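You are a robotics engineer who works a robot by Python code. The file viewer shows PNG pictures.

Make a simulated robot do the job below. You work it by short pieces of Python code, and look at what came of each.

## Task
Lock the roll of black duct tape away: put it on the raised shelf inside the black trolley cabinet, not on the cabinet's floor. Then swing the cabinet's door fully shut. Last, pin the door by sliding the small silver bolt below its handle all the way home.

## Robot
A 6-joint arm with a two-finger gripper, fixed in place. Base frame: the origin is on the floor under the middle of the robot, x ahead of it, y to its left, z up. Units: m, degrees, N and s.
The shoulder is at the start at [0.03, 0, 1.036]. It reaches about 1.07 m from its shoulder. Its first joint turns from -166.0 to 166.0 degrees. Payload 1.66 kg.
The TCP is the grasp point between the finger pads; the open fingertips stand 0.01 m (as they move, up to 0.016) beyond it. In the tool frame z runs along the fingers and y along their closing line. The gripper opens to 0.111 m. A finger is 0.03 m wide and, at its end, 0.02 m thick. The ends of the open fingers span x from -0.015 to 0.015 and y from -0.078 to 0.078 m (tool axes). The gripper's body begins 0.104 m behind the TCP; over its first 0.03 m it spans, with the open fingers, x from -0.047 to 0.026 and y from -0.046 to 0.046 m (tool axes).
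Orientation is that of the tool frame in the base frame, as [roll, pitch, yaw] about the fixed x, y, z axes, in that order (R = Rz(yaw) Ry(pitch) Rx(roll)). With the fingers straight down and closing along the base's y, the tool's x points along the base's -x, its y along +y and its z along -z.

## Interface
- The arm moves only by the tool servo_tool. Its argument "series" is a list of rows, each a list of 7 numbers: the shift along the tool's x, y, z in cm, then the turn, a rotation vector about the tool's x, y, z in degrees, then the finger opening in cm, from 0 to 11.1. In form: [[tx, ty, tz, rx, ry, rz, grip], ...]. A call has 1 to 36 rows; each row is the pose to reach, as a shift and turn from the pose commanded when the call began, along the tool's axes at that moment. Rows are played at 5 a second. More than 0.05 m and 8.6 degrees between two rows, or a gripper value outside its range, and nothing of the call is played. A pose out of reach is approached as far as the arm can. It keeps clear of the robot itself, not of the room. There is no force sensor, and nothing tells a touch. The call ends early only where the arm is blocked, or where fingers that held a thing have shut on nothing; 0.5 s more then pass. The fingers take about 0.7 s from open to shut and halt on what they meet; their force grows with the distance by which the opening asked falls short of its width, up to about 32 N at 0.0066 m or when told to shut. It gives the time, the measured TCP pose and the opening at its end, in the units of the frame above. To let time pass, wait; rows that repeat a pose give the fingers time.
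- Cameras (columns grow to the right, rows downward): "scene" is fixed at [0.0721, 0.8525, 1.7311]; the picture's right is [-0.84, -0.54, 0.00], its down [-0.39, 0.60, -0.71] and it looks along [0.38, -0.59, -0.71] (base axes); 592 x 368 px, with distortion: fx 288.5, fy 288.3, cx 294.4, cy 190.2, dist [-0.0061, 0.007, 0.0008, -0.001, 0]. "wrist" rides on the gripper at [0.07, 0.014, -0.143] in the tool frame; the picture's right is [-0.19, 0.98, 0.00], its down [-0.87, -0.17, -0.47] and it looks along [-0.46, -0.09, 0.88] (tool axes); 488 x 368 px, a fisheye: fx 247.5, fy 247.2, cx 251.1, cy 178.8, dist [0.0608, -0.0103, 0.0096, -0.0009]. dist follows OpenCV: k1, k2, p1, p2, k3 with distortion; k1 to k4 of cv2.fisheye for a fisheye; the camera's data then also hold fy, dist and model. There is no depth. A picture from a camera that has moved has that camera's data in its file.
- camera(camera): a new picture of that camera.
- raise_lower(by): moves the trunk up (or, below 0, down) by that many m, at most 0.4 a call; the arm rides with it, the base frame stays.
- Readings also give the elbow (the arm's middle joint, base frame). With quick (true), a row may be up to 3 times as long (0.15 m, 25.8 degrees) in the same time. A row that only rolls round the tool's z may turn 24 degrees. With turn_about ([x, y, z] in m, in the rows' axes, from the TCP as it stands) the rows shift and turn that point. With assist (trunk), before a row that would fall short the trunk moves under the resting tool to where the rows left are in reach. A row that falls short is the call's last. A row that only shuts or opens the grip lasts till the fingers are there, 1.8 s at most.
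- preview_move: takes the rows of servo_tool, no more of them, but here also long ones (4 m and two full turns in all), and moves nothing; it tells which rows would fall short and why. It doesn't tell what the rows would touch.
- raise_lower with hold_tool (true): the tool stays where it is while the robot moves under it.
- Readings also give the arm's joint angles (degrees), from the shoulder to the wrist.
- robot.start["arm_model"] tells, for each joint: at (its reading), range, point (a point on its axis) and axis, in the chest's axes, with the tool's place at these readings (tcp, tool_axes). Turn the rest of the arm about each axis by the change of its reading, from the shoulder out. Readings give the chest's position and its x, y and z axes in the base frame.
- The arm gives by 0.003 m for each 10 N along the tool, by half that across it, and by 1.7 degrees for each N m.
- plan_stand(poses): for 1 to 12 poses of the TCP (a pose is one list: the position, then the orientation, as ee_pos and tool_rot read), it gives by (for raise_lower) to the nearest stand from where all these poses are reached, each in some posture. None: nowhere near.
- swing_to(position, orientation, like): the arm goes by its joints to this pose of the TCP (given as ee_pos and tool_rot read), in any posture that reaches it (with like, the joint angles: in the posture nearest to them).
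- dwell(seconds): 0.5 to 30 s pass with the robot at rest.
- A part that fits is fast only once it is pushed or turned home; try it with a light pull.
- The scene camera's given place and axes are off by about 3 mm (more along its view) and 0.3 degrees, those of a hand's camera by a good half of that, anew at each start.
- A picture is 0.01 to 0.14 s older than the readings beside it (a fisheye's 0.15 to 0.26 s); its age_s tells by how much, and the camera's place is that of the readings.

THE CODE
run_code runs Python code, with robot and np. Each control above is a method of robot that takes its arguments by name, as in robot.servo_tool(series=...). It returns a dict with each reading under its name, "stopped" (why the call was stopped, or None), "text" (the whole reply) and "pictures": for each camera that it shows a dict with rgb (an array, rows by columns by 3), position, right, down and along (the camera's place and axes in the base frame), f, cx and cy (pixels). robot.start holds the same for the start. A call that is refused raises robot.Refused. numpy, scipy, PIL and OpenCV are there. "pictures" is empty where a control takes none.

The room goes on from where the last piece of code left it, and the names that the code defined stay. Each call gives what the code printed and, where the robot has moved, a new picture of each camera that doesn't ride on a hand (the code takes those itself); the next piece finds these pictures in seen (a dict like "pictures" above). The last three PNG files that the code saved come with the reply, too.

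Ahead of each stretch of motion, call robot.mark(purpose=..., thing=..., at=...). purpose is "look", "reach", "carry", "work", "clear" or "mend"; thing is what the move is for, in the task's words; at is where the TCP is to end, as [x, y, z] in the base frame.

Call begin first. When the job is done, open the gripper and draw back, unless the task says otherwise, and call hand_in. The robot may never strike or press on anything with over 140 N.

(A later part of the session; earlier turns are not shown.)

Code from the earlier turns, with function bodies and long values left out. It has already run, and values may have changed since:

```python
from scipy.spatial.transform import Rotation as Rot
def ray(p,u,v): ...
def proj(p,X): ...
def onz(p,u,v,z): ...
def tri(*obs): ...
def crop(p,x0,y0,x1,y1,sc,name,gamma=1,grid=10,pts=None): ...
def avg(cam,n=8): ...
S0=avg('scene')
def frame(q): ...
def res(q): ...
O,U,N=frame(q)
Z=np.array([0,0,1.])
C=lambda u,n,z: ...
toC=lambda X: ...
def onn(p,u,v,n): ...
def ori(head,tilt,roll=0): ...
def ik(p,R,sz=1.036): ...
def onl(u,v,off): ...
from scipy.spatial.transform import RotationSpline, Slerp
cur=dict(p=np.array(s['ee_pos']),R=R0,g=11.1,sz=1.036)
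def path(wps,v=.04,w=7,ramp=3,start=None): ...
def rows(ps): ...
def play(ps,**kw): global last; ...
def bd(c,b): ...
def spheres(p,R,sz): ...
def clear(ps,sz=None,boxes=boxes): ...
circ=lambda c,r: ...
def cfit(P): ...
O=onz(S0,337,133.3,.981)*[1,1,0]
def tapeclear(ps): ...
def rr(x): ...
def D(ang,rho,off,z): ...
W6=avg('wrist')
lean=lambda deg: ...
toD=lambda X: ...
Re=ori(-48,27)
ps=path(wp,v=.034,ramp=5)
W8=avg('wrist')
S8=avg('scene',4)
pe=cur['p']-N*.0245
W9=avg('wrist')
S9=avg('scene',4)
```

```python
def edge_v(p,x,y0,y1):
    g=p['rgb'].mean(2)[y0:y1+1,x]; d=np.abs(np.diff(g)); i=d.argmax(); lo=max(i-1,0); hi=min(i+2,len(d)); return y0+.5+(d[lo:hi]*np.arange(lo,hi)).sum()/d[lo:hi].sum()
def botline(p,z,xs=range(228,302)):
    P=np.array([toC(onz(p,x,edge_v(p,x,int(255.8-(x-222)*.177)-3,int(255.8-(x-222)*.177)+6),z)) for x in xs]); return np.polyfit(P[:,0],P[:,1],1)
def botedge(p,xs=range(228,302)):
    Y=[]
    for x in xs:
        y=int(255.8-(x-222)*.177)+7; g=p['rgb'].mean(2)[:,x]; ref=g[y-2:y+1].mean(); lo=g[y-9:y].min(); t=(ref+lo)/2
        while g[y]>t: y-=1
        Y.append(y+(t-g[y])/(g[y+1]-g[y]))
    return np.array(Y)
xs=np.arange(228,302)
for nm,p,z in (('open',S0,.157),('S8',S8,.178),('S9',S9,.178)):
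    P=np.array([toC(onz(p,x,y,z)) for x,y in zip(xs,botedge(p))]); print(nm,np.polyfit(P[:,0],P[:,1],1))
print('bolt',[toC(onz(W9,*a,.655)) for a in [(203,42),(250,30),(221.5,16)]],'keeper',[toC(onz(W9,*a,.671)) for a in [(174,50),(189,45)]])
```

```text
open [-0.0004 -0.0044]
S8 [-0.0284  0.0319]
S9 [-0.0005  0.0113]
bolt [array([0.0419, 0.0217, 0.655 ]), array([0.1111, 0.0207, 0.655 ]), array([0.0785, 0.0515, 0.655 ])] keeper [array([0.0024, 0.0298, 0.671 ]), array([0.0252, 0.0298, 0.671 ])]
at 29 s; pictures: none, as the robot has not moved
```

```python
pm=np.array(last['ee_pos']);Rm=Rot.from_euler('xyz',last['tool_rot'],degrees=True)
def ontool(p,u,v,x=.015):
    o,d=ray(p,u,v); o=Rm.inv().apply(o-pm); d=Rm.inv().apply(d); return o+d*(x-o[0])/d[0]
crop(W9,200,125,300,200,12,'a.png',0.8,10)
for a in [(247,152),(251,144),(262,141),(273,140),(303,168),(330,200),(345,240),(353,270),(242,147),(224,148),(195,185),(165,225),(148,265),(290,180),(315,225),(210,192),(180,240)]: print(a,ontool(W9,*a))
print(ontool(W9,254,187,-.015))
print('knob',tri((S9,319.2,193.3),(W9,221.5,16))[1],toC(tri((S9,319.2,193.3),(W9,221.5,16))[0]))
print('handle',[toC(onn(W9,*a,.056)) for a in [(204,72),(210,29)]])
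def boltR(hd2,tilt):
    z=ori(hd2,tilt).apply([0,0,1]); y=np.cross(z,N); y/=np.linalg.norm(y); return Rot.from_matrix(np.stack([np.cross(y,z),y,z],1))
for hd2 in (-96,-101,-106):
    for tilt in (50,57,64):
        R=boltR(hd2,tilt); o=[]
        for u,sz in ((.12,1.036),(.045,1.036),(.12,1.005),(.045,1.005)):
            k=ik(C(u,.05,.655)-.018*R.apply([0,0,1]),R,sz); o.append(k['q'][[1,2,4,5]].round(1))
        print(hd2,tilt,*o)
```

```text
(247, 152) [ 0.015   0.0009 -0.0061]
(251, 144) [0.015  0.0034 0.0065]
(262, 141) [0.015  0.0107 0.0084]
(273, 140) [0.015  0.0177 0.0066]
(303, 168) [ 0.015   0.0284 -0.039 ]
(330, 200) [ 0.015   0.0332 -0.0684]
(345, 240) [ 0.015   0.032  -0.0902]
(353, 270) [ 0.015   0.0307 -0.102 ]
(242, 147) [ 0.015  -0.0024  0.004 ]
(224, 148) [ 0.015  -0.0147  0.0085]
(195, 185) [ 0.015  -0.0252 -0.0373]
(165, 225) [ 0.015  -0.0321 -0.0678]
(148, 265) [ 0.015  -0.0321 -0.0897]
(290, 180) [ 0.015   0.0208 -0.0483]
(315, 225) [ 0.015   0.0247 -0.0808]
(210, 192) [ 0.015  -0.0159 -0.0469]
(180, 240) [ 0.015  -0.0228 -0.0783]
[-0.015  -0.0003  0.0035]
knob [0.0003, 0.0003] [0.0784 0.0521 0.6566]
handle [array([0.0653, 0.056 , 0.8131]), array([0.0662, 0.056 , 0.7087])]
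-96 50 [ 71.8 160.5 105.   40.7] [ 69.4 170.4 101.8  37.8] [ 67.3 158.7 105.   40.7] [ 64.6 168.3 101.8  37.8]
-96 57 [ 75.9 160.6 108.   36.1] [ 73.5 170.9 104.6  33.7] [ 71.5 159.2 108.   36.1] [ 68.8 169.3 104.6  33.7]
-96 64 [ 80.4 160.6 110.6  30.3] [ 78.  171.3 107.2  28.4] [ 75.9 159.6 110.6  30.3] [ 73.3 170.  107.2  28.4]
-101 50 [ 72.7 157.9 108.2  39.7] [ 69.9 167.7 105.1  36.7] [ 68.3 156.2 108.2  39.7] [ 65.2 165.7 105.1  36.7]
-101 57 [ 76.9 157.7 111.4  35.1] [ 74.  168.  108.1  32.6] [ 72.5 156.4 111.4  35.1] [ 69.4 166.4 108.1  32.6]
-101 64 [ 81.5 157.4 114.3  29.3] [ 78.5 168.1 110.9  27.3] [ 77.  156.5 114.3  29.3] [ 73.9 166.9 110.9  27.3]
-106 50 [ 73.7 155.3 111.3  38.9] [ 70.5 165.1 108.2  35.8] [ 69.3 153.7 111.3  38.9] [ 65.9 163.2 108.2  35.8]
-106 57 [ 78.  154.9 114.8  34.4] [ 74.7 165.1 111.5  31.8] [ 73.6 153.6 114.8  34.4] [ 70.1 163.6 111.5  31.8]
-106 64 [ 82.7 154.3 117.8  28.7] [ 79.2 165.  114.5  26.6] [ 78.2 153.4 117.8  28.7] [ 74.6 163.8 114.5  26.6]
at 29 s; pictures: a.png
```

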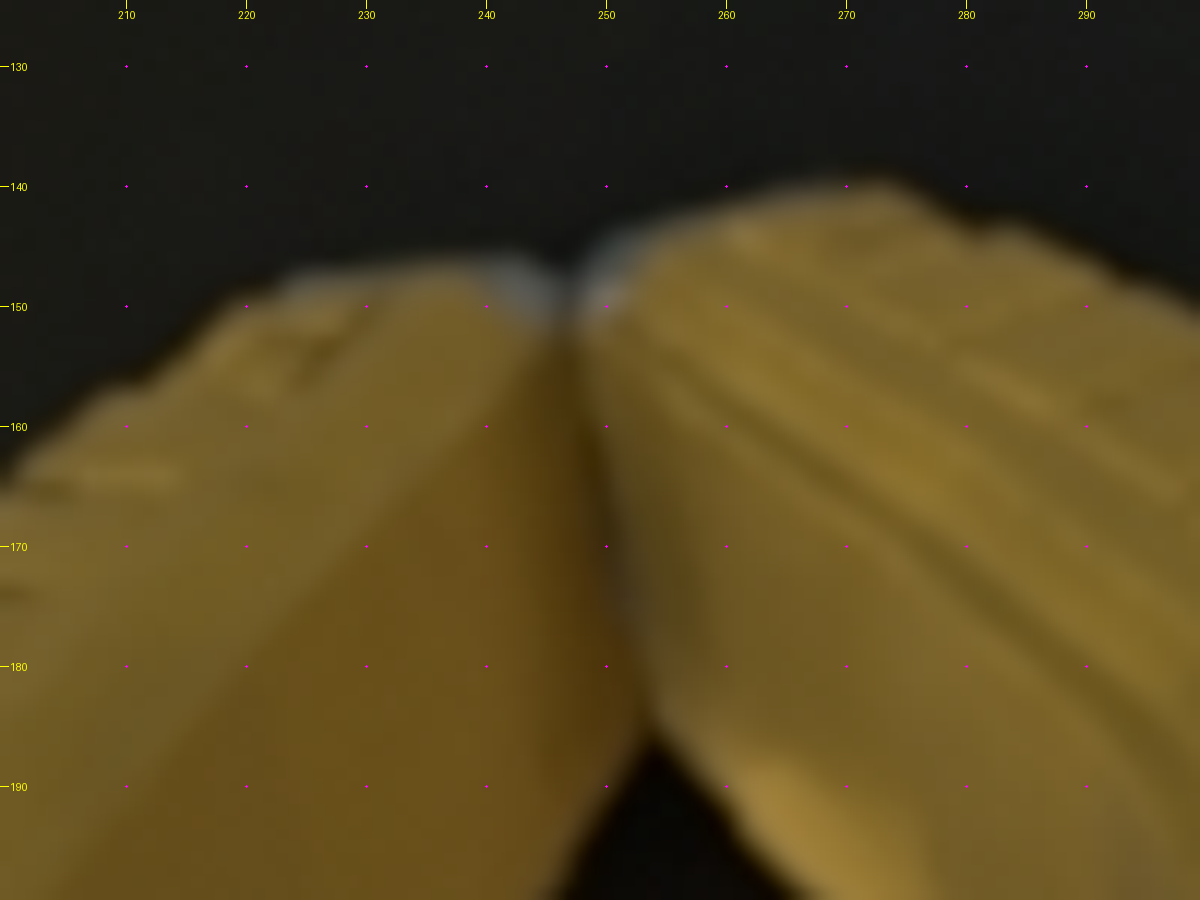

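```python
Rb=boltR(-104,55)
zs=np.arange(-.104,.0111,.003); hw=np.interp(zs,[-.104,-.07,-.04,-.02,.011],[.043,.040,.034,.028,.019])
FP=np.array([[x,f*h,z] for z,h in zip(zs,hw) for x in np.linspace(-.015,.015,7) for f in np.linspace(-1,1,13)])
BP=np.array([[x,y,z] for z in (-.104,-.134,-.17) for x in np.linspace(-.05,.03,5) for y in np.linspace(-.047,.047,5)])
MC=np.stack([U,N,Z],1)
small={'door':([.028,-.01,.17],[.73,.012,.955]),'handle':([.060,.01,.703],[.072,.058,.818]),'guide':([.03,.01,.64],[.115,.030,.67]),'keeper':([0,-.01,.635],[.027,.031,.673])}
def fclear(p,R):
    P=(p+R.apply(np.r_[FP,BP])-O)@MC
    return {k:round(float(np.linalg.norm(np.maximum(np.maximum(np.array(lo)-P,P-np.array(hi)),0),axis=1).min()),3) for k,(lo,hi) in small.items()}
def knobgap(p,R,kn=(.0785,.052,.6555)):
    P=(p+R.apply(FP)-O)@MC; mk=(abs(P[:,1]-kn[1])<.0045)&(abs(P[:,2]-kn[2])<.009)
    if not mk.any(): return None
    g=P[mk,0]-kn[0]-np.sqrt(.009**2-(P[mk,2]-kn[2])**2); return round(g.min(),4),FP[mk][g.argmin()]
for u in (.12,.09,.065,.058): p=C(u,.054,.664); print(u,fclear(p,Rb),knobgap(p,Rb),ik(p,Rb)['q'].round(1))
sl=Slerp([0,1],Rot.concatenate([Re,Rb]))
pb=C(.118,.054,.664)
ps=path([(C(.118,.075,.895),sl(.12),0),(C(.165,.095,.79),sl(.5),0),(C(.152,.072,.695),sl(.85),0),(pb,Rb,0)],v=.035,w=7.5)
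for p,R,g in ps: print(toC(p),ik(p,R)['q'].round(1),fclear(p,R))
print(robot.preview_move(series=rows(ps+[(C(u,.054,.664),Rb,0) for u in (.09,.07,.06,.055,.05)]))['text'],len(ps))
```

```text
0.12 {'door': 0.024, 'handle': 0.04, 'guide': 0.006, 'keeper': 0.076} (np.float64(0.0224), array([ 0.005 , -0.0064,  0.01  ])) [-13.   75.9 157.6 -51.8 111.8  35.4]
0.09 {'door': 0.024, 'handle': 0.016, 'guide': 0.006, 'keeper': 0.048} (np.float64(-0.0076), array([ 0.005 , -0.0064,  0.01  ])) [-11.4  74.6 161.7 -52.2 110.5  34.4]
0.065 {'door': 0.024, 'handle': 0.0, 'guide': 0.006, 'keeper': 0.024} (np.float64(-0.0326), array([ 0.005 , -0.0064,  0.01  ])) [ -9.9  73.7 165.  -52.5 109.4  33.5]
0.058 {'door': 0.024, 'handle': 0.0, 'guide': 0.006, 'keeper': 0.018} (np.float64(-0.0396), array([ 0.005 , -0.0064,  0.01  ])) [ -9.5  73.5 165.9 -52.6 109.1  33.2]
[0.099  0.0406 0.908 ] [  0.3  19.2 138.5 -21.3  73.   50.6] {'door': 0.01, 'handle': 0.075, 'guide': 0.223, 'keeper': 0.227}
[0.1084 0.0594 0.9029] [ -3.   20.  139.4 -23.5  76.   53. ] {'door': 0.029, 'handle': 0.073, 'guide': 0.22, 'keeper': 0.227}
[0.1232 0.0815 0.8891] [ -7.4  23.1 141.4 -26.4  80.7  55.6] {'door': 0.051, 'handle': 0.073, 'guide': 0.211, 'keeper': 0.225}
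[0.1383 0.0935 0.8657] [-10.9  28.8 144.2 -29.   85.7  56.6] {'door': 0.063, 'handle': 0.07, 'guide': 0.194, 'keeper': 0.215}
[0.152  0.0976 0.8355] [-13.2  36.2 147.  -31.6  90.9  56.1] {'door': 0.067, 'handle': 0.068, 'guide': 0.171, 'keeper': 0.2}
[0.1625 0.0962 0.8016] [-14.8  44.2 149.4 -34.4  95.9  54.5] {'door': 0.066, 'handle': 0.074, 'guide': 0.144, 'keeper': 0.182}
[0.168  0.0918 0.7672] [-15.6  52.2 151.2 -37.4 100.5  51.8] {'door': 0.061, 'handle': 0.079, 'guide': 0.117, 'keeper': 0.163}
[0.1672 0.0851 0.7347] [-15.9  59.7 152.7 -40.7 104.7  48.4] {'door': 0.055, 'handle': 0.078, 'guide': 0.089, 'keeper': 0.145}
[0.1586 0.0765 0.706 ] [-15.5  66.2 154.1 -44.2 108.   44.5] {'door': 0.046, 'handle': 0.067, 'guide': 0.06, 'keeper': 0.125}
[0.1413 0.0659 0.6829] [-14.4  71.4 155.9 -47.9 110.3  40.1] {'door': 0.036, 'handle': 0.05, 'guide': 0.031, 'keeper': 0.101}
[0.1261 0.058  0.6701] [-13.4  74.4 157.2 -50.5 111.3  37. ] {'door': 0.028, 'handle': 0.042, 'guide': 0.012, 'keeper': 0.083}
[0.118 0.054 0.664] [-12.9  75.8 157.9 -51.9 111.7  35.4] {'door': 0.024, 'handle': 0.038, 'guide': 0.006, 'keeper': 0.074}
every row is in reach 12
at 29 s; pictures: scene
```

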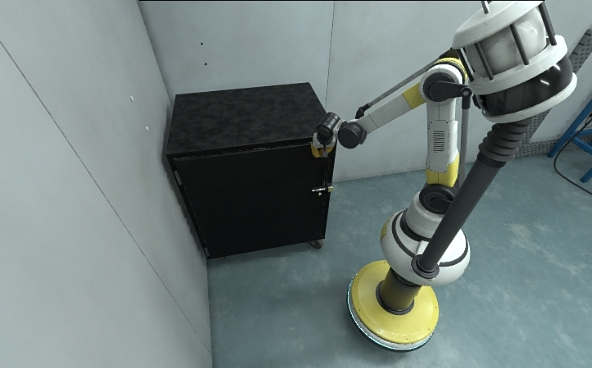

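```python
for hd2,tilt in ((-103,56),(-102,62)):
  for roll in (0,20,35,50,70):
    R=boltR(hd2,tilt)*Rot.from_euler('z',roll,degrees=True)
    for n,z in ((.057,.662),):
        p=C(.12,n,z); g,pt=knobgap(p,R); uc=.12-g; pe=C(uc-.038,n,z)
        print(hd2,tilt,roll,'contact u',round(uc,4),pt,fclear(pe,R),ik(C(uc+.015,n,z),R)['q'][4].round(1),ik(pe,R)['q'][2].round(1))
```

```text
-103 56 0 contact u 0.0963 [ 0.     -0.0064  0.01  ] {'door': 0.027, 'handle': 0.0, 'guide': 0.009, 'keeper': 0.019} 111.4 166.8
-103 56 20 contact u 0.0979 [ 0.     -0.0096  0.01  ] {'door': 0.022, 'handle': 0.006, 'guide': 0.004, 'keeper': 0.021} 111.5 166.6
-103 56 35 contact u 0.0981 [ 0.     -0.0064  0.01  ] {'door': 0.02, 'handle': 0.011, 'guide': 0.002, 'keeper': 0.023} 111.5 166.5
-103 56 50 contact u 0.098 [-0.005  -0.0096  0.01  ] {'door': 0.019, 'handle': 0.013, 'guide': 0.001, 'keeper': 0.025} 111.5 166.5
-103 56 70 contact u 0.0987 [-0.005  -0.0064  0.01  ] {'door': 0.02, 'handle': 0.013, 'guide': 0.002, 'keeper': 0.026} 111.5 166.5
-102 62 0 contact u 0.0954 [ 0.     -0.0032  0.01  ] {'door': 0.027, 'handle': 0.0, 'guide': 0.009, 'keeper': 0.021} 113.1 167.5
-102 62 20 contact u 0.0964 [ 0.     -0.0064  0.01  ] {'door': 0.022, 'handle': 0.006, 'guide': 0.004, 'keeper': 0.021} 113.2 167.4
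-102 62 35 contact u 0.0975 [ 0.     -0.0064  0.01  ] {'door': 0.02, 'handle': 0.013, 'guide': 0.002, 'keeper': 0.024} 113.2 167.2
-102 62 50 contact u 0.0982 [ 0.     -0.0064  0.01  ] {'door': 0.019, 'handle': 0.016, 'guide': 0.001, 'keeper': 0.026} 113.3 167.1
-102 62 70 contact u 0.0976 [-0.005  -0.0064  0.01  ] {'door': 0.02, 'handle': 0.016, 'guide': 0.002, 'keeper': 0.026} 113.2 167.2
at 29 s; pictures: none, as the robot has not moved
```

```python
Rb=boltR(-103.5,57)*Rot.from_euler('z',25,degrees=True)
sl=Slerp([0,1],Rot.concatenate([Re,Rb]))
pb=C(.115,.0595,.662)
ps=path([(C(.118,.075,.895),sl(.12),0),(C(.16,.095,.79),sl(.5),0),(C(.148,.077,.695),sl(.85),0),(pb,Rb,0)],v=.033,w=7.5)
print([min(fclear(p,R).values()) for p,R,g in ps],knobgap(pb,Rb),fclear(C(.06,.059,.662),Rb)); clear(ps,boxes={'cab':([0,-.55,.14],[.76,.012,.982]),'handle':small['handle']})
t=robot.preview_move(series=rows(ps+[(C(u,.059,.662),Rb,0) for u in (.09,.07,.06,.057)]))['text'];print(t)
if 'every row' in t:
    robot.mark(purpose='reach',thing='small silver bolt',at=pb.tolist())
    play(ps); print(toC(np.array(last['ee_pos'])))
    W10=avg('wrist');S10=avg('scene',4)
    crop(W10,0,0,488,368,3,'a.png',0.6,20)
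    crop(S10,255,130,365,250,8,'b.png',0.6)
```

```text
[0.01, 0.028, 0.049, 0.061, 0.064, 0.062, 0.059, 0.053, 0.046, 0.032, 0.016, 0.008] (np.float64(0.0186), array([ 0.    , -0.0032,  0.01  ])) {'door': 0.023, 'handle': 0.01, 'guide': 0.005, 'keeper': 0.023}
12 rows {'fore': (0.154, 'cab', 11), 'rod': (0.142, 'cab', 11), 'j4': (0.144, 'cab', 11), 'j5': (0.1, 'cab', 11), 'j6': (0.089, 'cab', 11), 'body': (0.034, 'cab', 0), 'cam': (0.142, 'cab', 0)}
qmin [-17.  19. 139. -54.  73.  51.] qmax [  0.  77. 159. -22. 113.  66.] dq [5. 8. 3. 3. 5. 5.]
every row is in reach
time: 31.7
ee_pos: [0.5506, -0.065, 0.6604]
tool_rot: [-131.7, 35.0, 139.5]
width: 0.0002
joint angles: [-13.6, 76.9, 0.0, 159.4, -53.8, 112.5, 58.8]
elbow: [0.3868, 0.0848, 1.1203]
joints allow a turn about the tool's z of: [110.0, -230.0]
trunk travel left (down, up): [-0.033, 0.557]
chest position: [0.0007, 0.0003, 1.0368]
chest axes: [[1.0, 0.0, 0.0], [0.0, 1.0, 0.0], [0.0, 0.0, 1.0]]
err [-0.0025 -0.0001 -0.0016] [-0.0538 -0.0285 -0.491 ]
[0.1131 0.0612 0.6604]
noise 3.8792257135033466
noise 0.6328893433261128
at 32 s; pictures: scene, a.png, b.png
```

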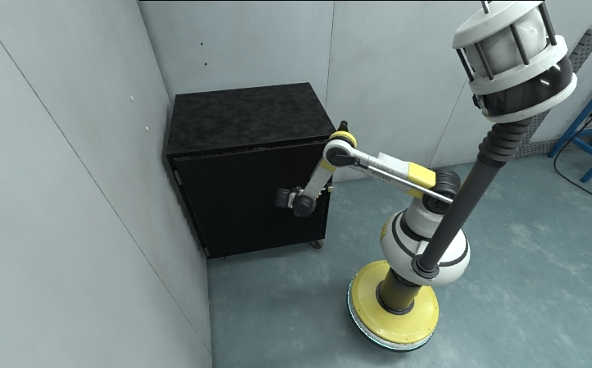

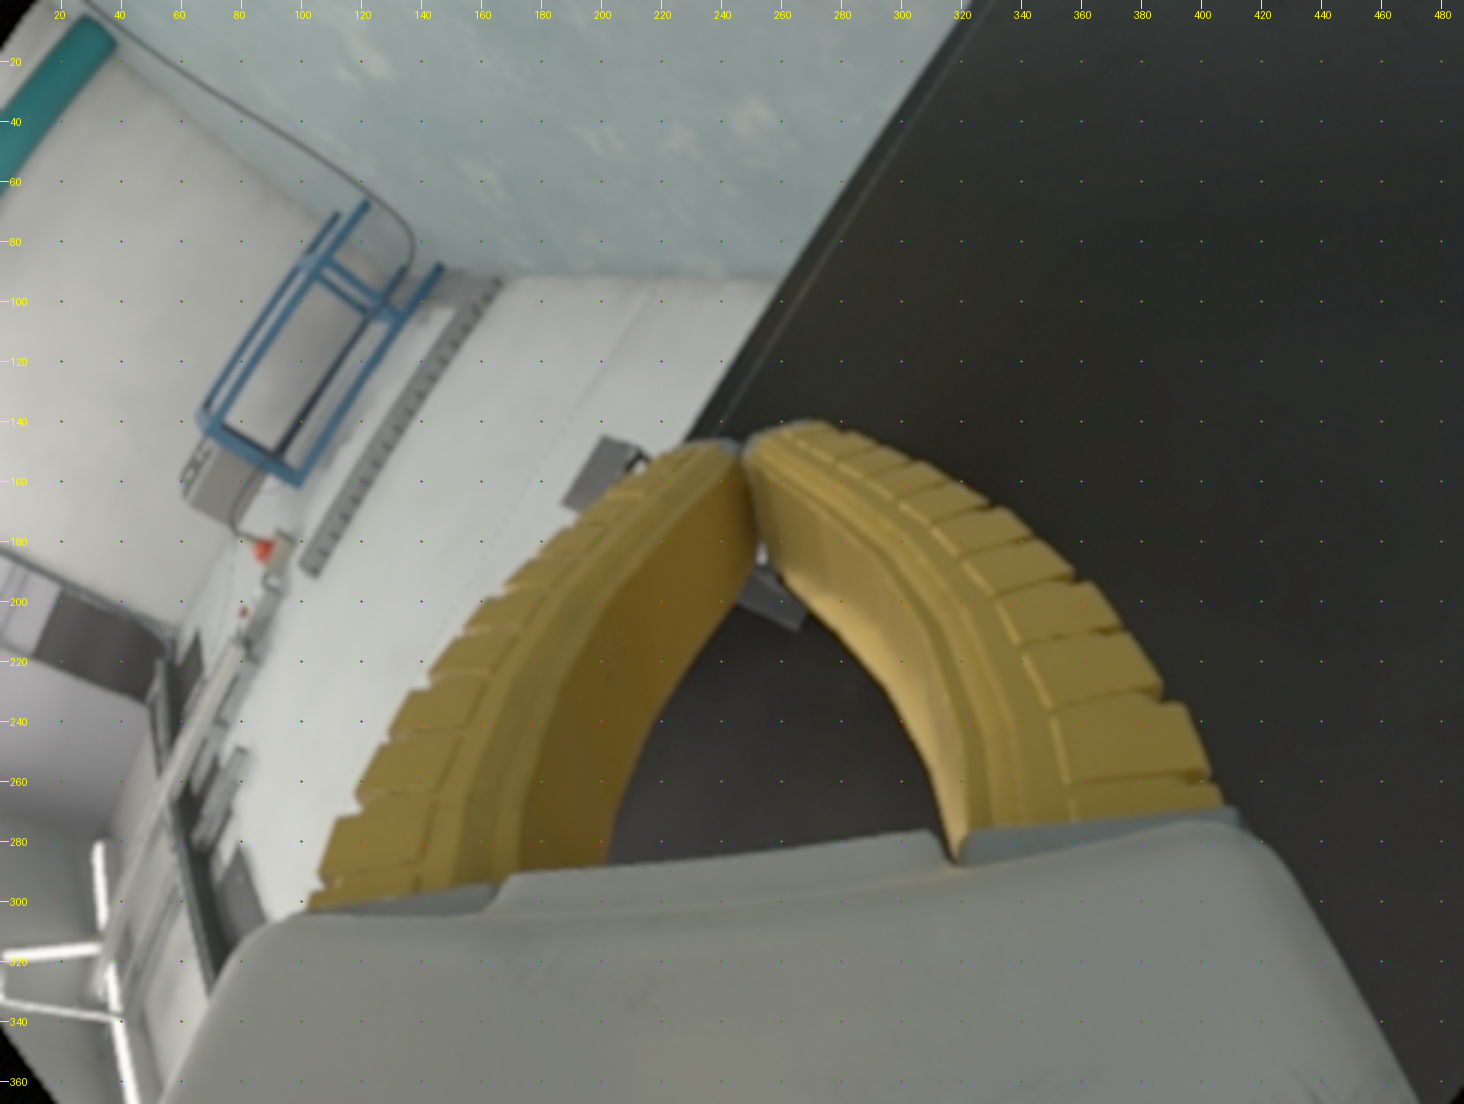

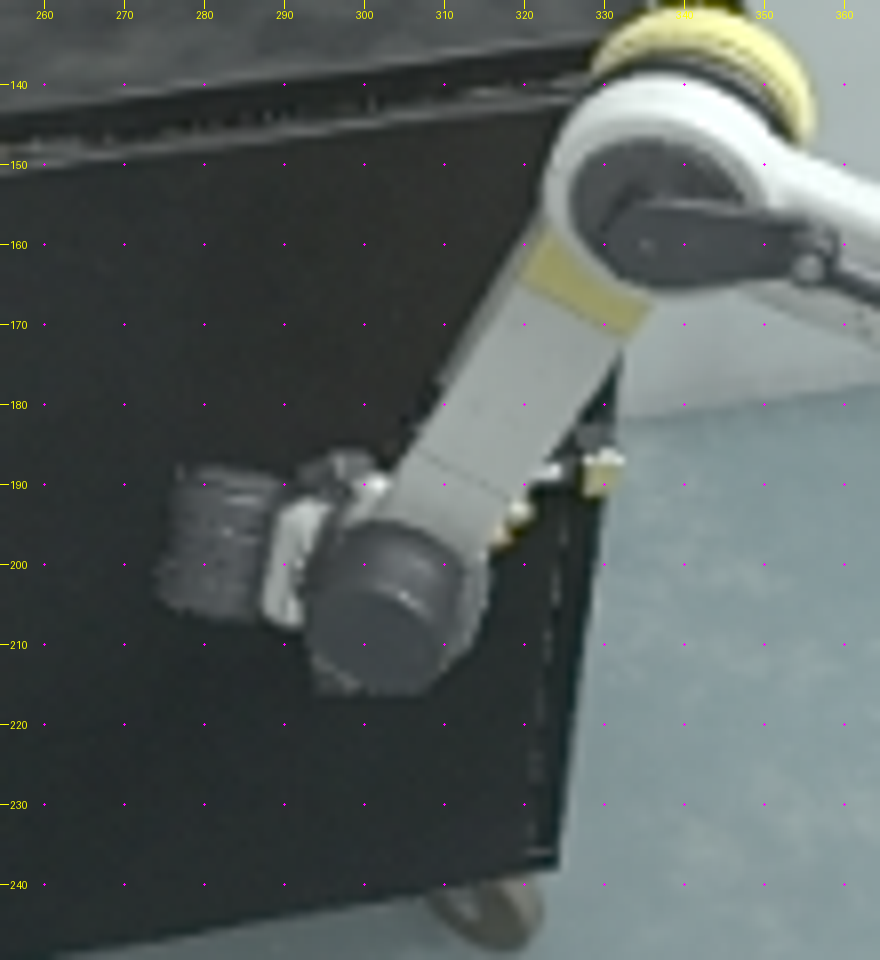

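```python
pts=[C(.002,.030,.671),C(.025,.030,.671),C(.002,.030,.639),C(.025,.030,.639),C(.0785,.052,.6555),C(.113,.021,.655),C(.108,.012,.668)]
print(proj(W10,pts))
crop(W10,170,120,290,225,9,'a.png',0.6,10,pts=proj(W10,pts))
X,e_=tri((W9,174,50),(W10,186.7,167),(W8,180,64),(W6,38.5,128));print(toC(X),e_)
print(toC(onn(W10,200.5,144.5,.03)))
crop(S10,305,175,345,210,22,'b.png',0.6,5)
```

```text
[[188.6284 166.3966]
 [200.6702 172.0214]
 [204.5412 140.8352]
 [217.4858 144.5969]
 [230.6774 159.6034]
 [283.4414 189.0502]
 [275.6763 205.7133]]
[0.0025 0.0309 0.6725] [0.0007, 0.0009, 0.0004, 0.0006]
[-0.0008  0.03    0.6443]
at 32 s; pictures: a.png, b.png
```

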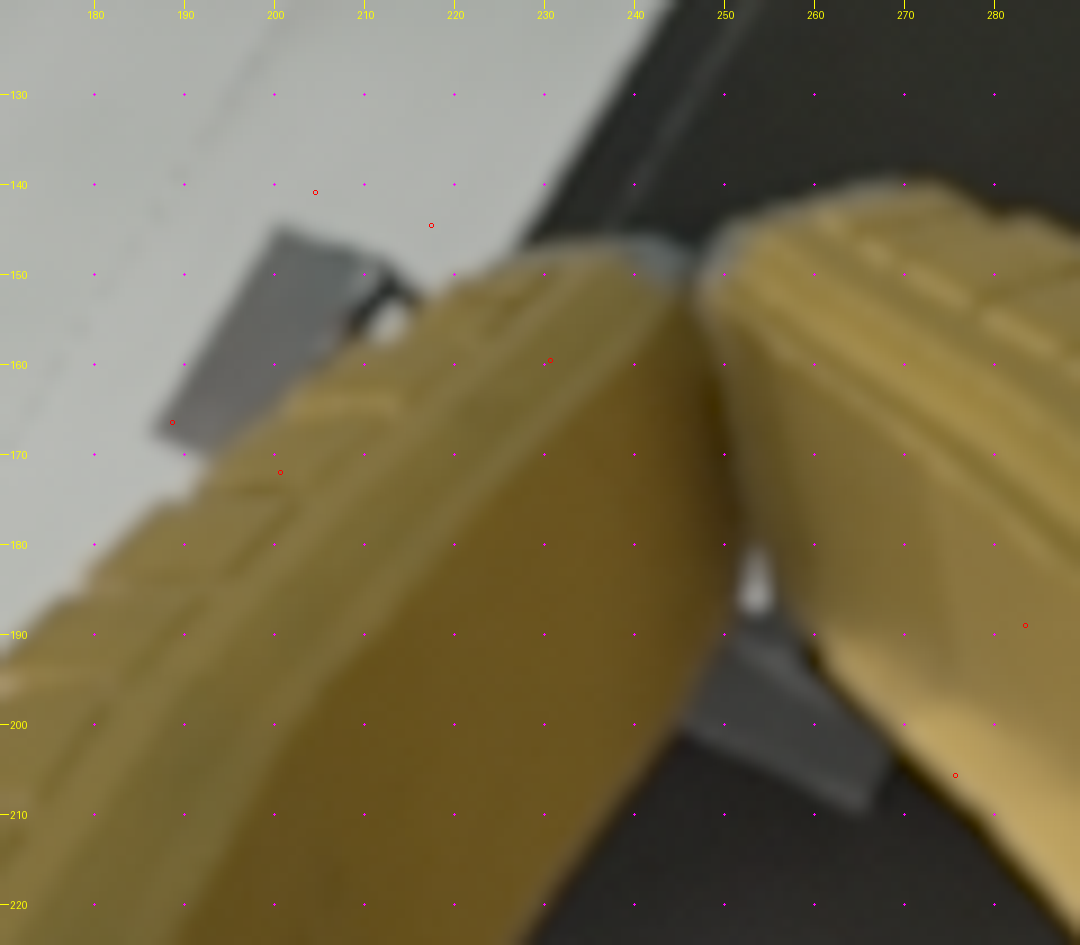

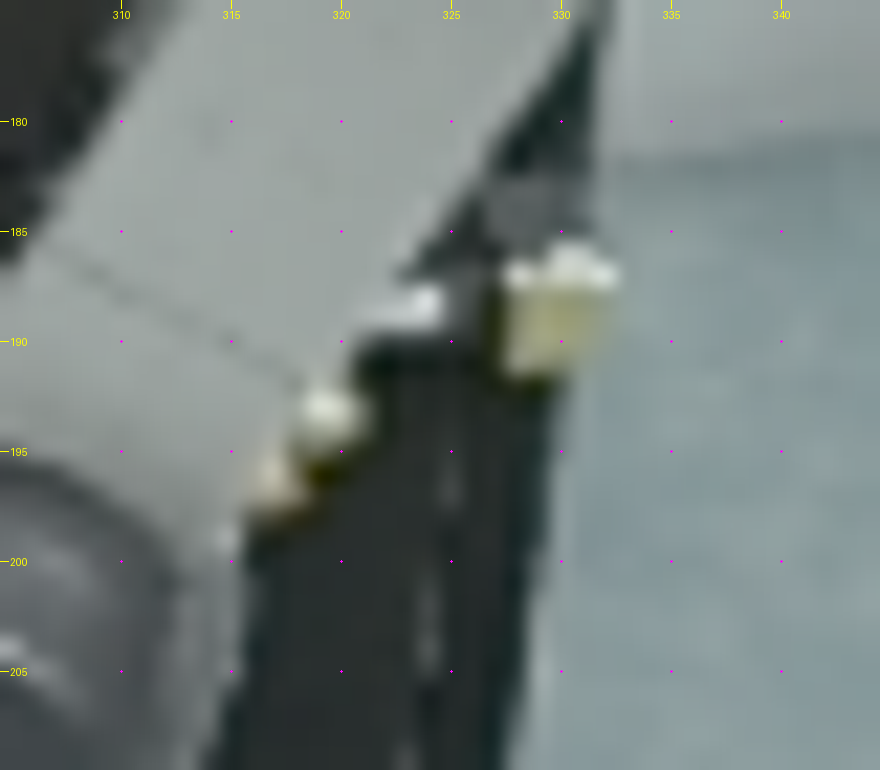

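```python
p2=C(.074,.0585,.6655)
robot.mark(purpose='work',thing='small silver bolt',at=C(.066,.0585,.6655).tolist())
play(path([(C(.102,.0585,.665),Rb,0),(C(.09,.0585,.6655),Rb,0),(p2,Rb,0)],v=.007,ramp=2)); print(toC(np.array(last['ee_pos'])))
W11=avg('wrist');S11=avg('scene',4)
crop(W11,150,100,330,250,7,'a.png',0.6,10)
crop(S11,305,175,345,210,22,'b.png',0.6,5)
```

```text
time: 33.4
ee_pos: [0.5239, -0.0943, 0.665]
tool_rot: [-131.8, 35.0, 139.5]
width: 0.0002
joint angles: [-11.4, 74.6, 0.0, 164.5, -54.3, 110.6, 57.4]
elbow: [0.3824, 0.0716, 1.1338]
joints allow a turn about the tool's z of: [110.0, -230.0]
trunk travel left (down, up): [-0.033, 0.557]
chest position: [0.0007, 0.0003, 1.0368]
chest axes: [[1.0, 0.0, 0.0], [0.0, 1.0, 0.0], [0.0, 0.0, 1.0]]
err [-0.0008  0.0002 -0.0005] [-0.1538 -0.0281 -0.491 ]
[0.0736 0.0592 0.665 ]
noise 3.220429464224809
noise 0.6329183265888555
at 33 s; pictures: scene, a.png, b.png
```

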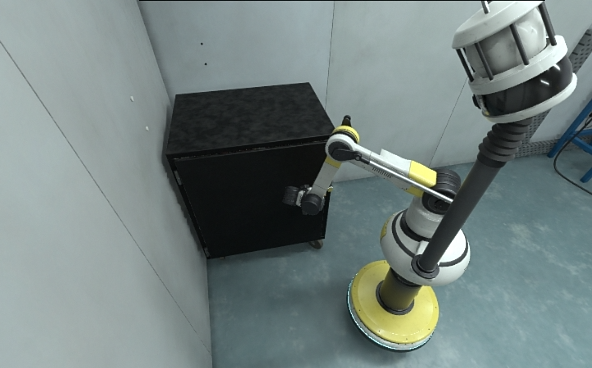

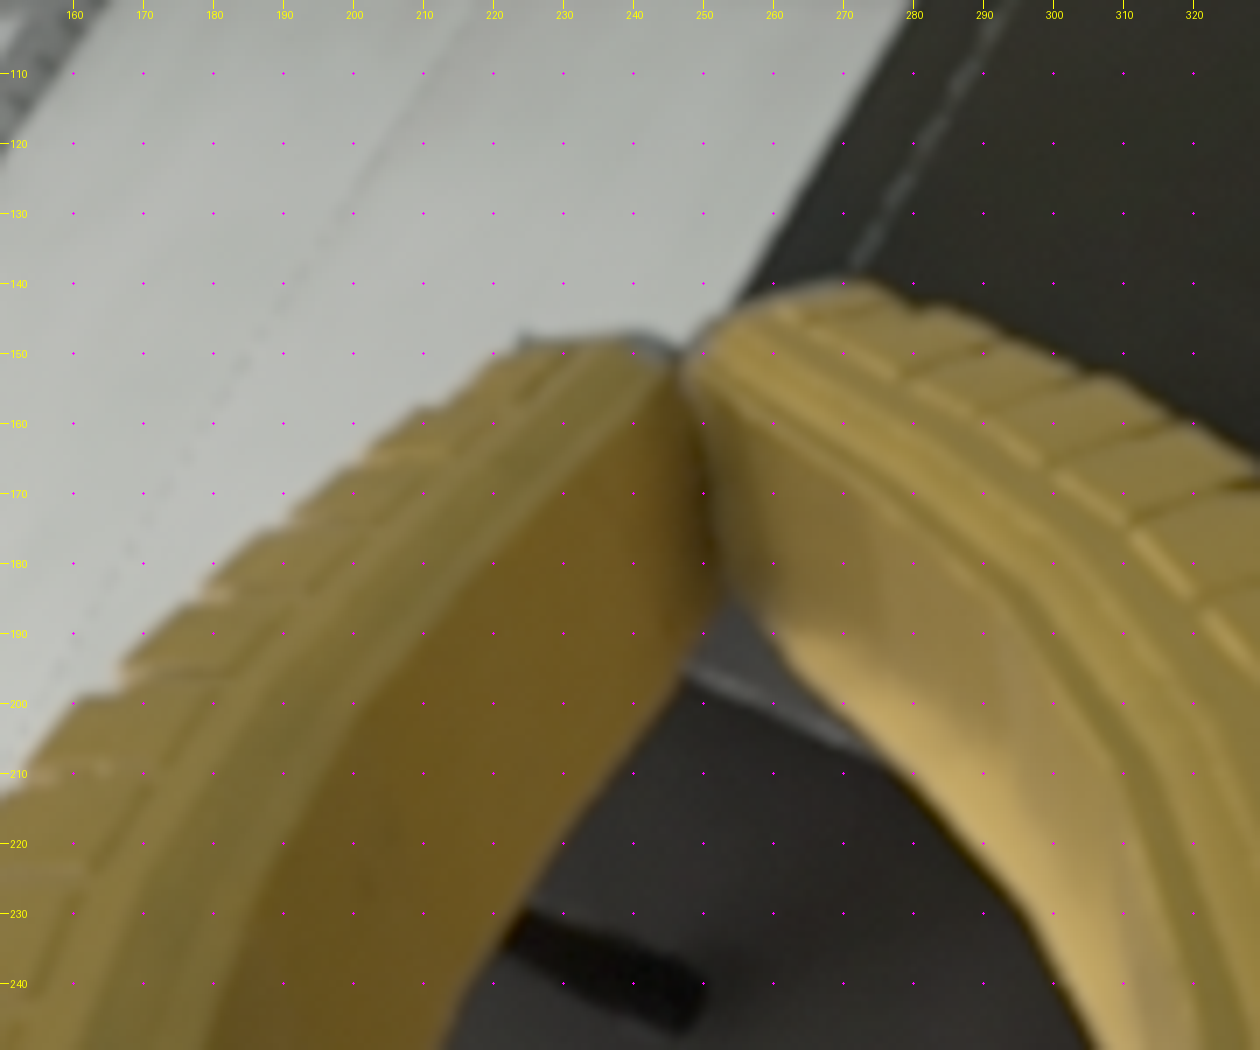

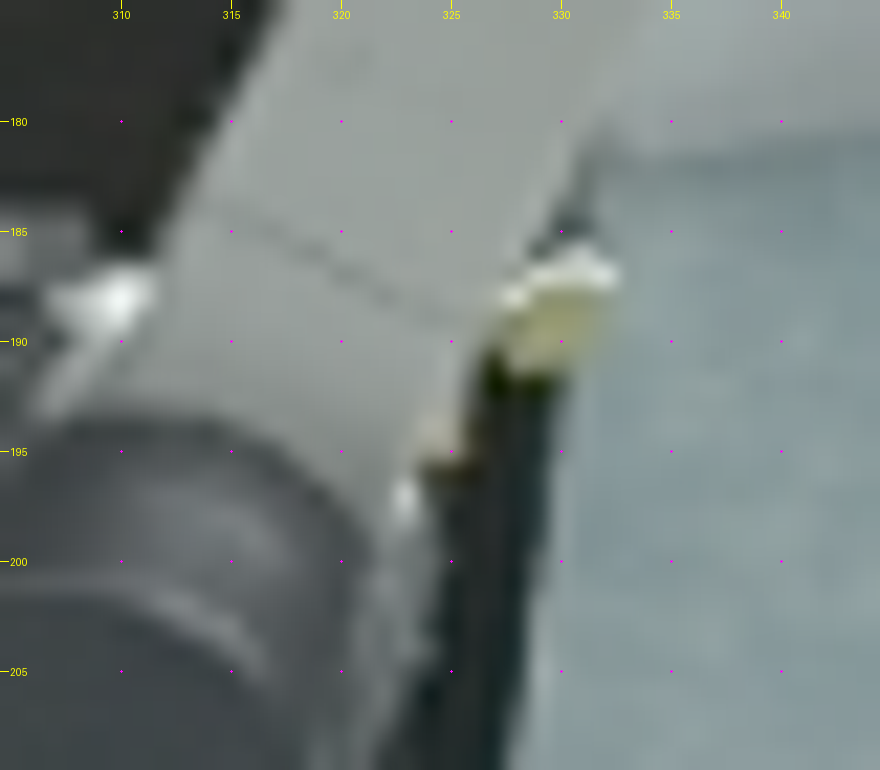

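```python
play(path([(C(.066,.0585,.6655),Rb,0)],v=.004,ramp=1)); print(toC(np.array(last['ee_pos'])))
W12=avg('wrist');S12=avg('scene',4)
crop(W12,150,100,330,250,7,'a.png',0.6,10)
crop(S12,305,175,345,210,22,'b.png',0.6,5)
```

```text
time: 34.4
ee_pos: [0.5195, -0.0987, 0.6667]
tool_rot: [-131.6, 35.2, 139.4]
width: 0.0002
joint angles: [-11.1, 74.2, 0.0, 165.4, -54.5, 110.3, 57.1]
elbow: [0.3835, 0.0677, 1.1398]
joints allow a turn about the tool's z of: [110.0, -230.0]
trunk travel left (down, up): [-0.033, 0.557]
chest position: [0.0006, 0.0006, 1.0368]
chest axes: [[1.0, 0.0, 0.0001], [0.0, 1.0, -0.0003], [-0.0001, 0.0003, 1.0]]
err [0.0005 0.0014 0.0012] [ 0.1033 -0.1008 -0.2871]
[0.0673 0.0592 0.6667]
noise 2.40717370591205
noise 0.6325450609394109
at 34 s; pictures: scene, a.png, b.png
```

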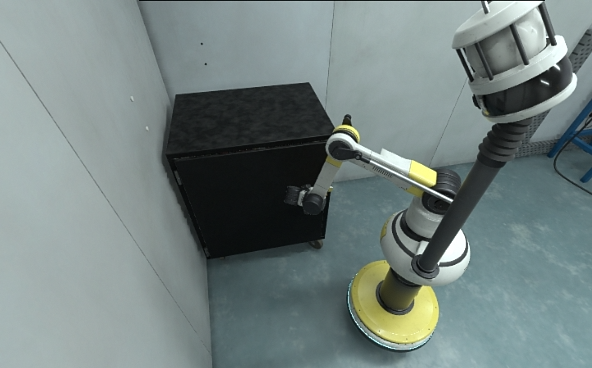

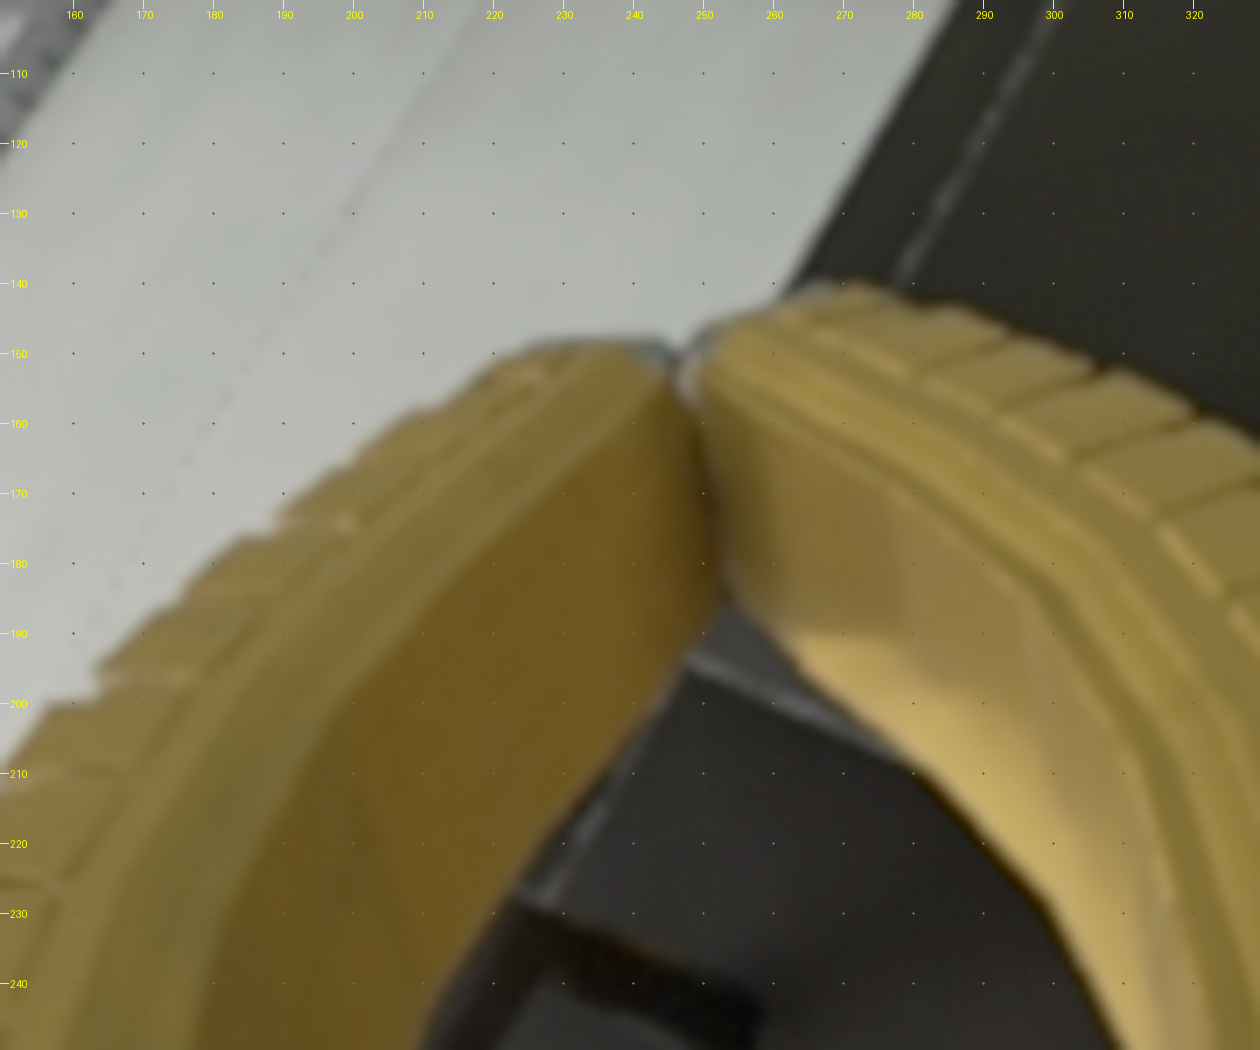

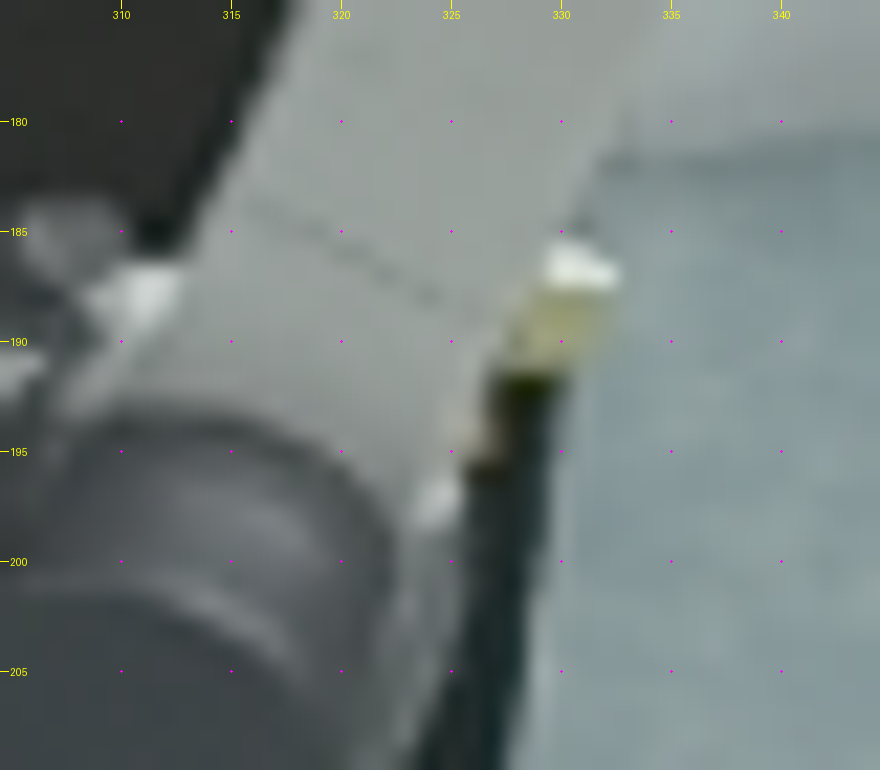

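```python
play(path([(C(.0618,.0585,.665),Rb,0)],v=.003,ramp=1)); print(toC(np.array(last['ee_pos'])))
W13=avg('wrist');S13=avg('scene',4)
crop(W13,150,100,330,250,7,'a.png',0.6,10)
crop(S13,305,175,345,210,22,'b.png',0.6,5)
```

```text
time: 35.2
ee_pos: [0.5174, -0.0993, 0.6676]
tool_rot: [-131.6, 35.0, 139.5]
width: 0.0012
joint angles: [-10.9, 74.2, 0.0, 165.7, -54.6, 110.2, 57.1]
elbow: [0.3833, 0.0692, 1.1391]
joints allow a turn about the tool's z of: [110.0, -230.0]
trunk travel left (down, up): [-0.033, 0.557]
chest position: [0.0007, 0.0008, 1.0368]
chest axes: [[1.0, 0.0, 0.0], [0.0, 1.0, -0.0006], [0.0, 0.0006, 1.0]]
err [0.0013 0.0038 0.0026] [ 0.0462 -0.0289 -0.491 ]
[0.0654 0.0602 0.6676]
noise 3.5395502587135885
noise 0.6330042496694887
at 35 s; pictures: scene, a.png, b.png
```

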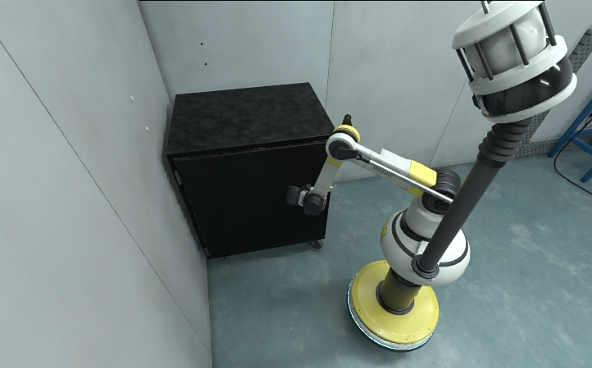

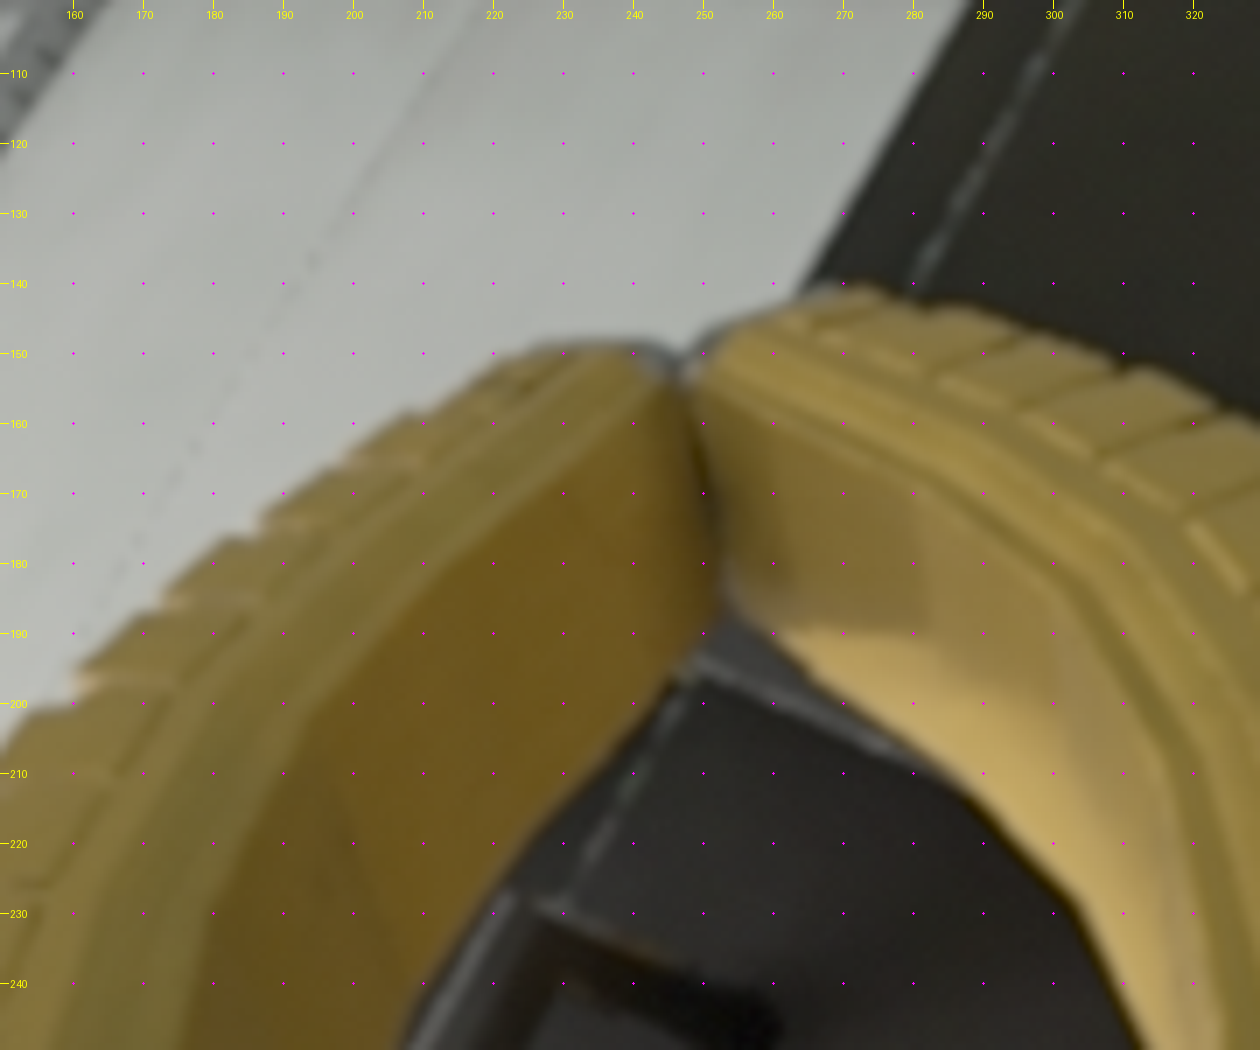

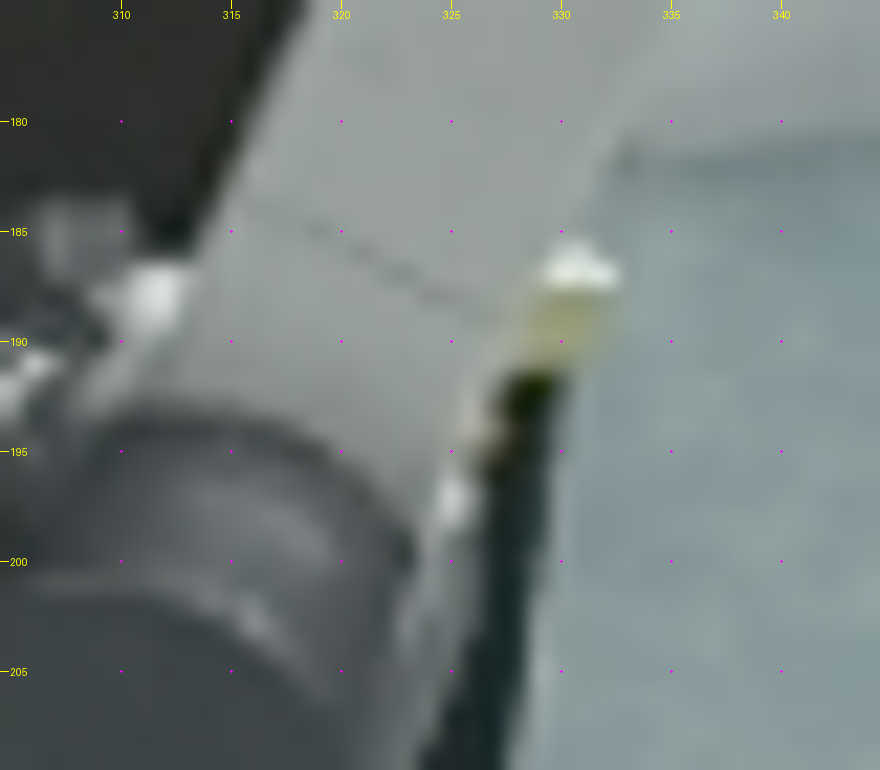

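```python
pf=C(.155,.15,.745)
ps=path([(C(.095,.076,.682),Rb,0),(pf,sl(.82),11.1)],v=.028,ramp=2)
print([min(fclear(p,R).values()) for p,R,g in ps],[round(g,1) for p,R,g in ps]); clear(ps,boxes={'cab':([0,-.55,.14],[.76,.012,.982])})
t=robot.preview_move(series=rows(ps))['text'];print(t)
if 'every row' in t:
    robot.mark(purpose='clear',thing='small silver bolt',at=pf.tolist())
    play(ps)
    W14=avg('wrist');S14=avg('scene',4)
    crop(W14,0,0,488,368,2,'c.png',0.6,20)
    uv=proj(W14,C(.055,.03,.658))[0].astype(int); print(uv)
    crop(W14,uv[0]-45,uv[1]-40,uv[0]+45,uv[1]+40,12,'a.png',0.6,10)
    crop(S14,305,175,345,210,22,'b.png',0.6,5)
```

```text
[0.008, 0.011, 0.028, 0.05, 0.071, 0.092, 0.102] [0.0, 0.0, 2.3, 4.8, 7.3, 9.8, 11.1]
7 rows {'fore': (0.161, 'cab', 0), 'rod': (0.149, 'cab', 0), 'j4': (0.151, 'cab', 0), 'j5': (0.104, 'cab', 0), 'j6': (0.093, 'cab', 0), 'body': (0.041, 'cab', 0), 'cam': (0.15, 'cab', 0)}
qmin [-23.  60. 157. -54. 111.  58.] qmax [-12.  74. 165. -46. 114.  68.] dq [2. 3. 2. 2. 2. 2.]
every row is in reach
time: 37.1
ee_pos: [0.5175, 0.0273, 0.7445]
tool_rot: [-140.6, 34.2, 137.4]
width: 0.111
joint angles: [-22.9, 60.0, 0.0, 157.1, -45.8, 113.5, 68.1]
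elbow: [0.3286, 0.129, 1.2223]
joints allow a turn about the tool's z of: [100.0, -240.0]
trunk travel left (down, up): [-0.033, 0.557]
chest position: [0.0009, 0.0004, 1.0367]
chest axes: [[1.0, 0.0, -0.0002], [0.0, 1.0, -0.0001], [0.0002, 0.0001, 1.0]]
err [-0.0003 -0.0002 -0.0005] [ 0.226  -0.0672 -0.1951]
noise 2.605043863419832
noise 0.6329046572124535
[262 144]
at 37 s; pictures: scene, c.png, a.png, b.png
```

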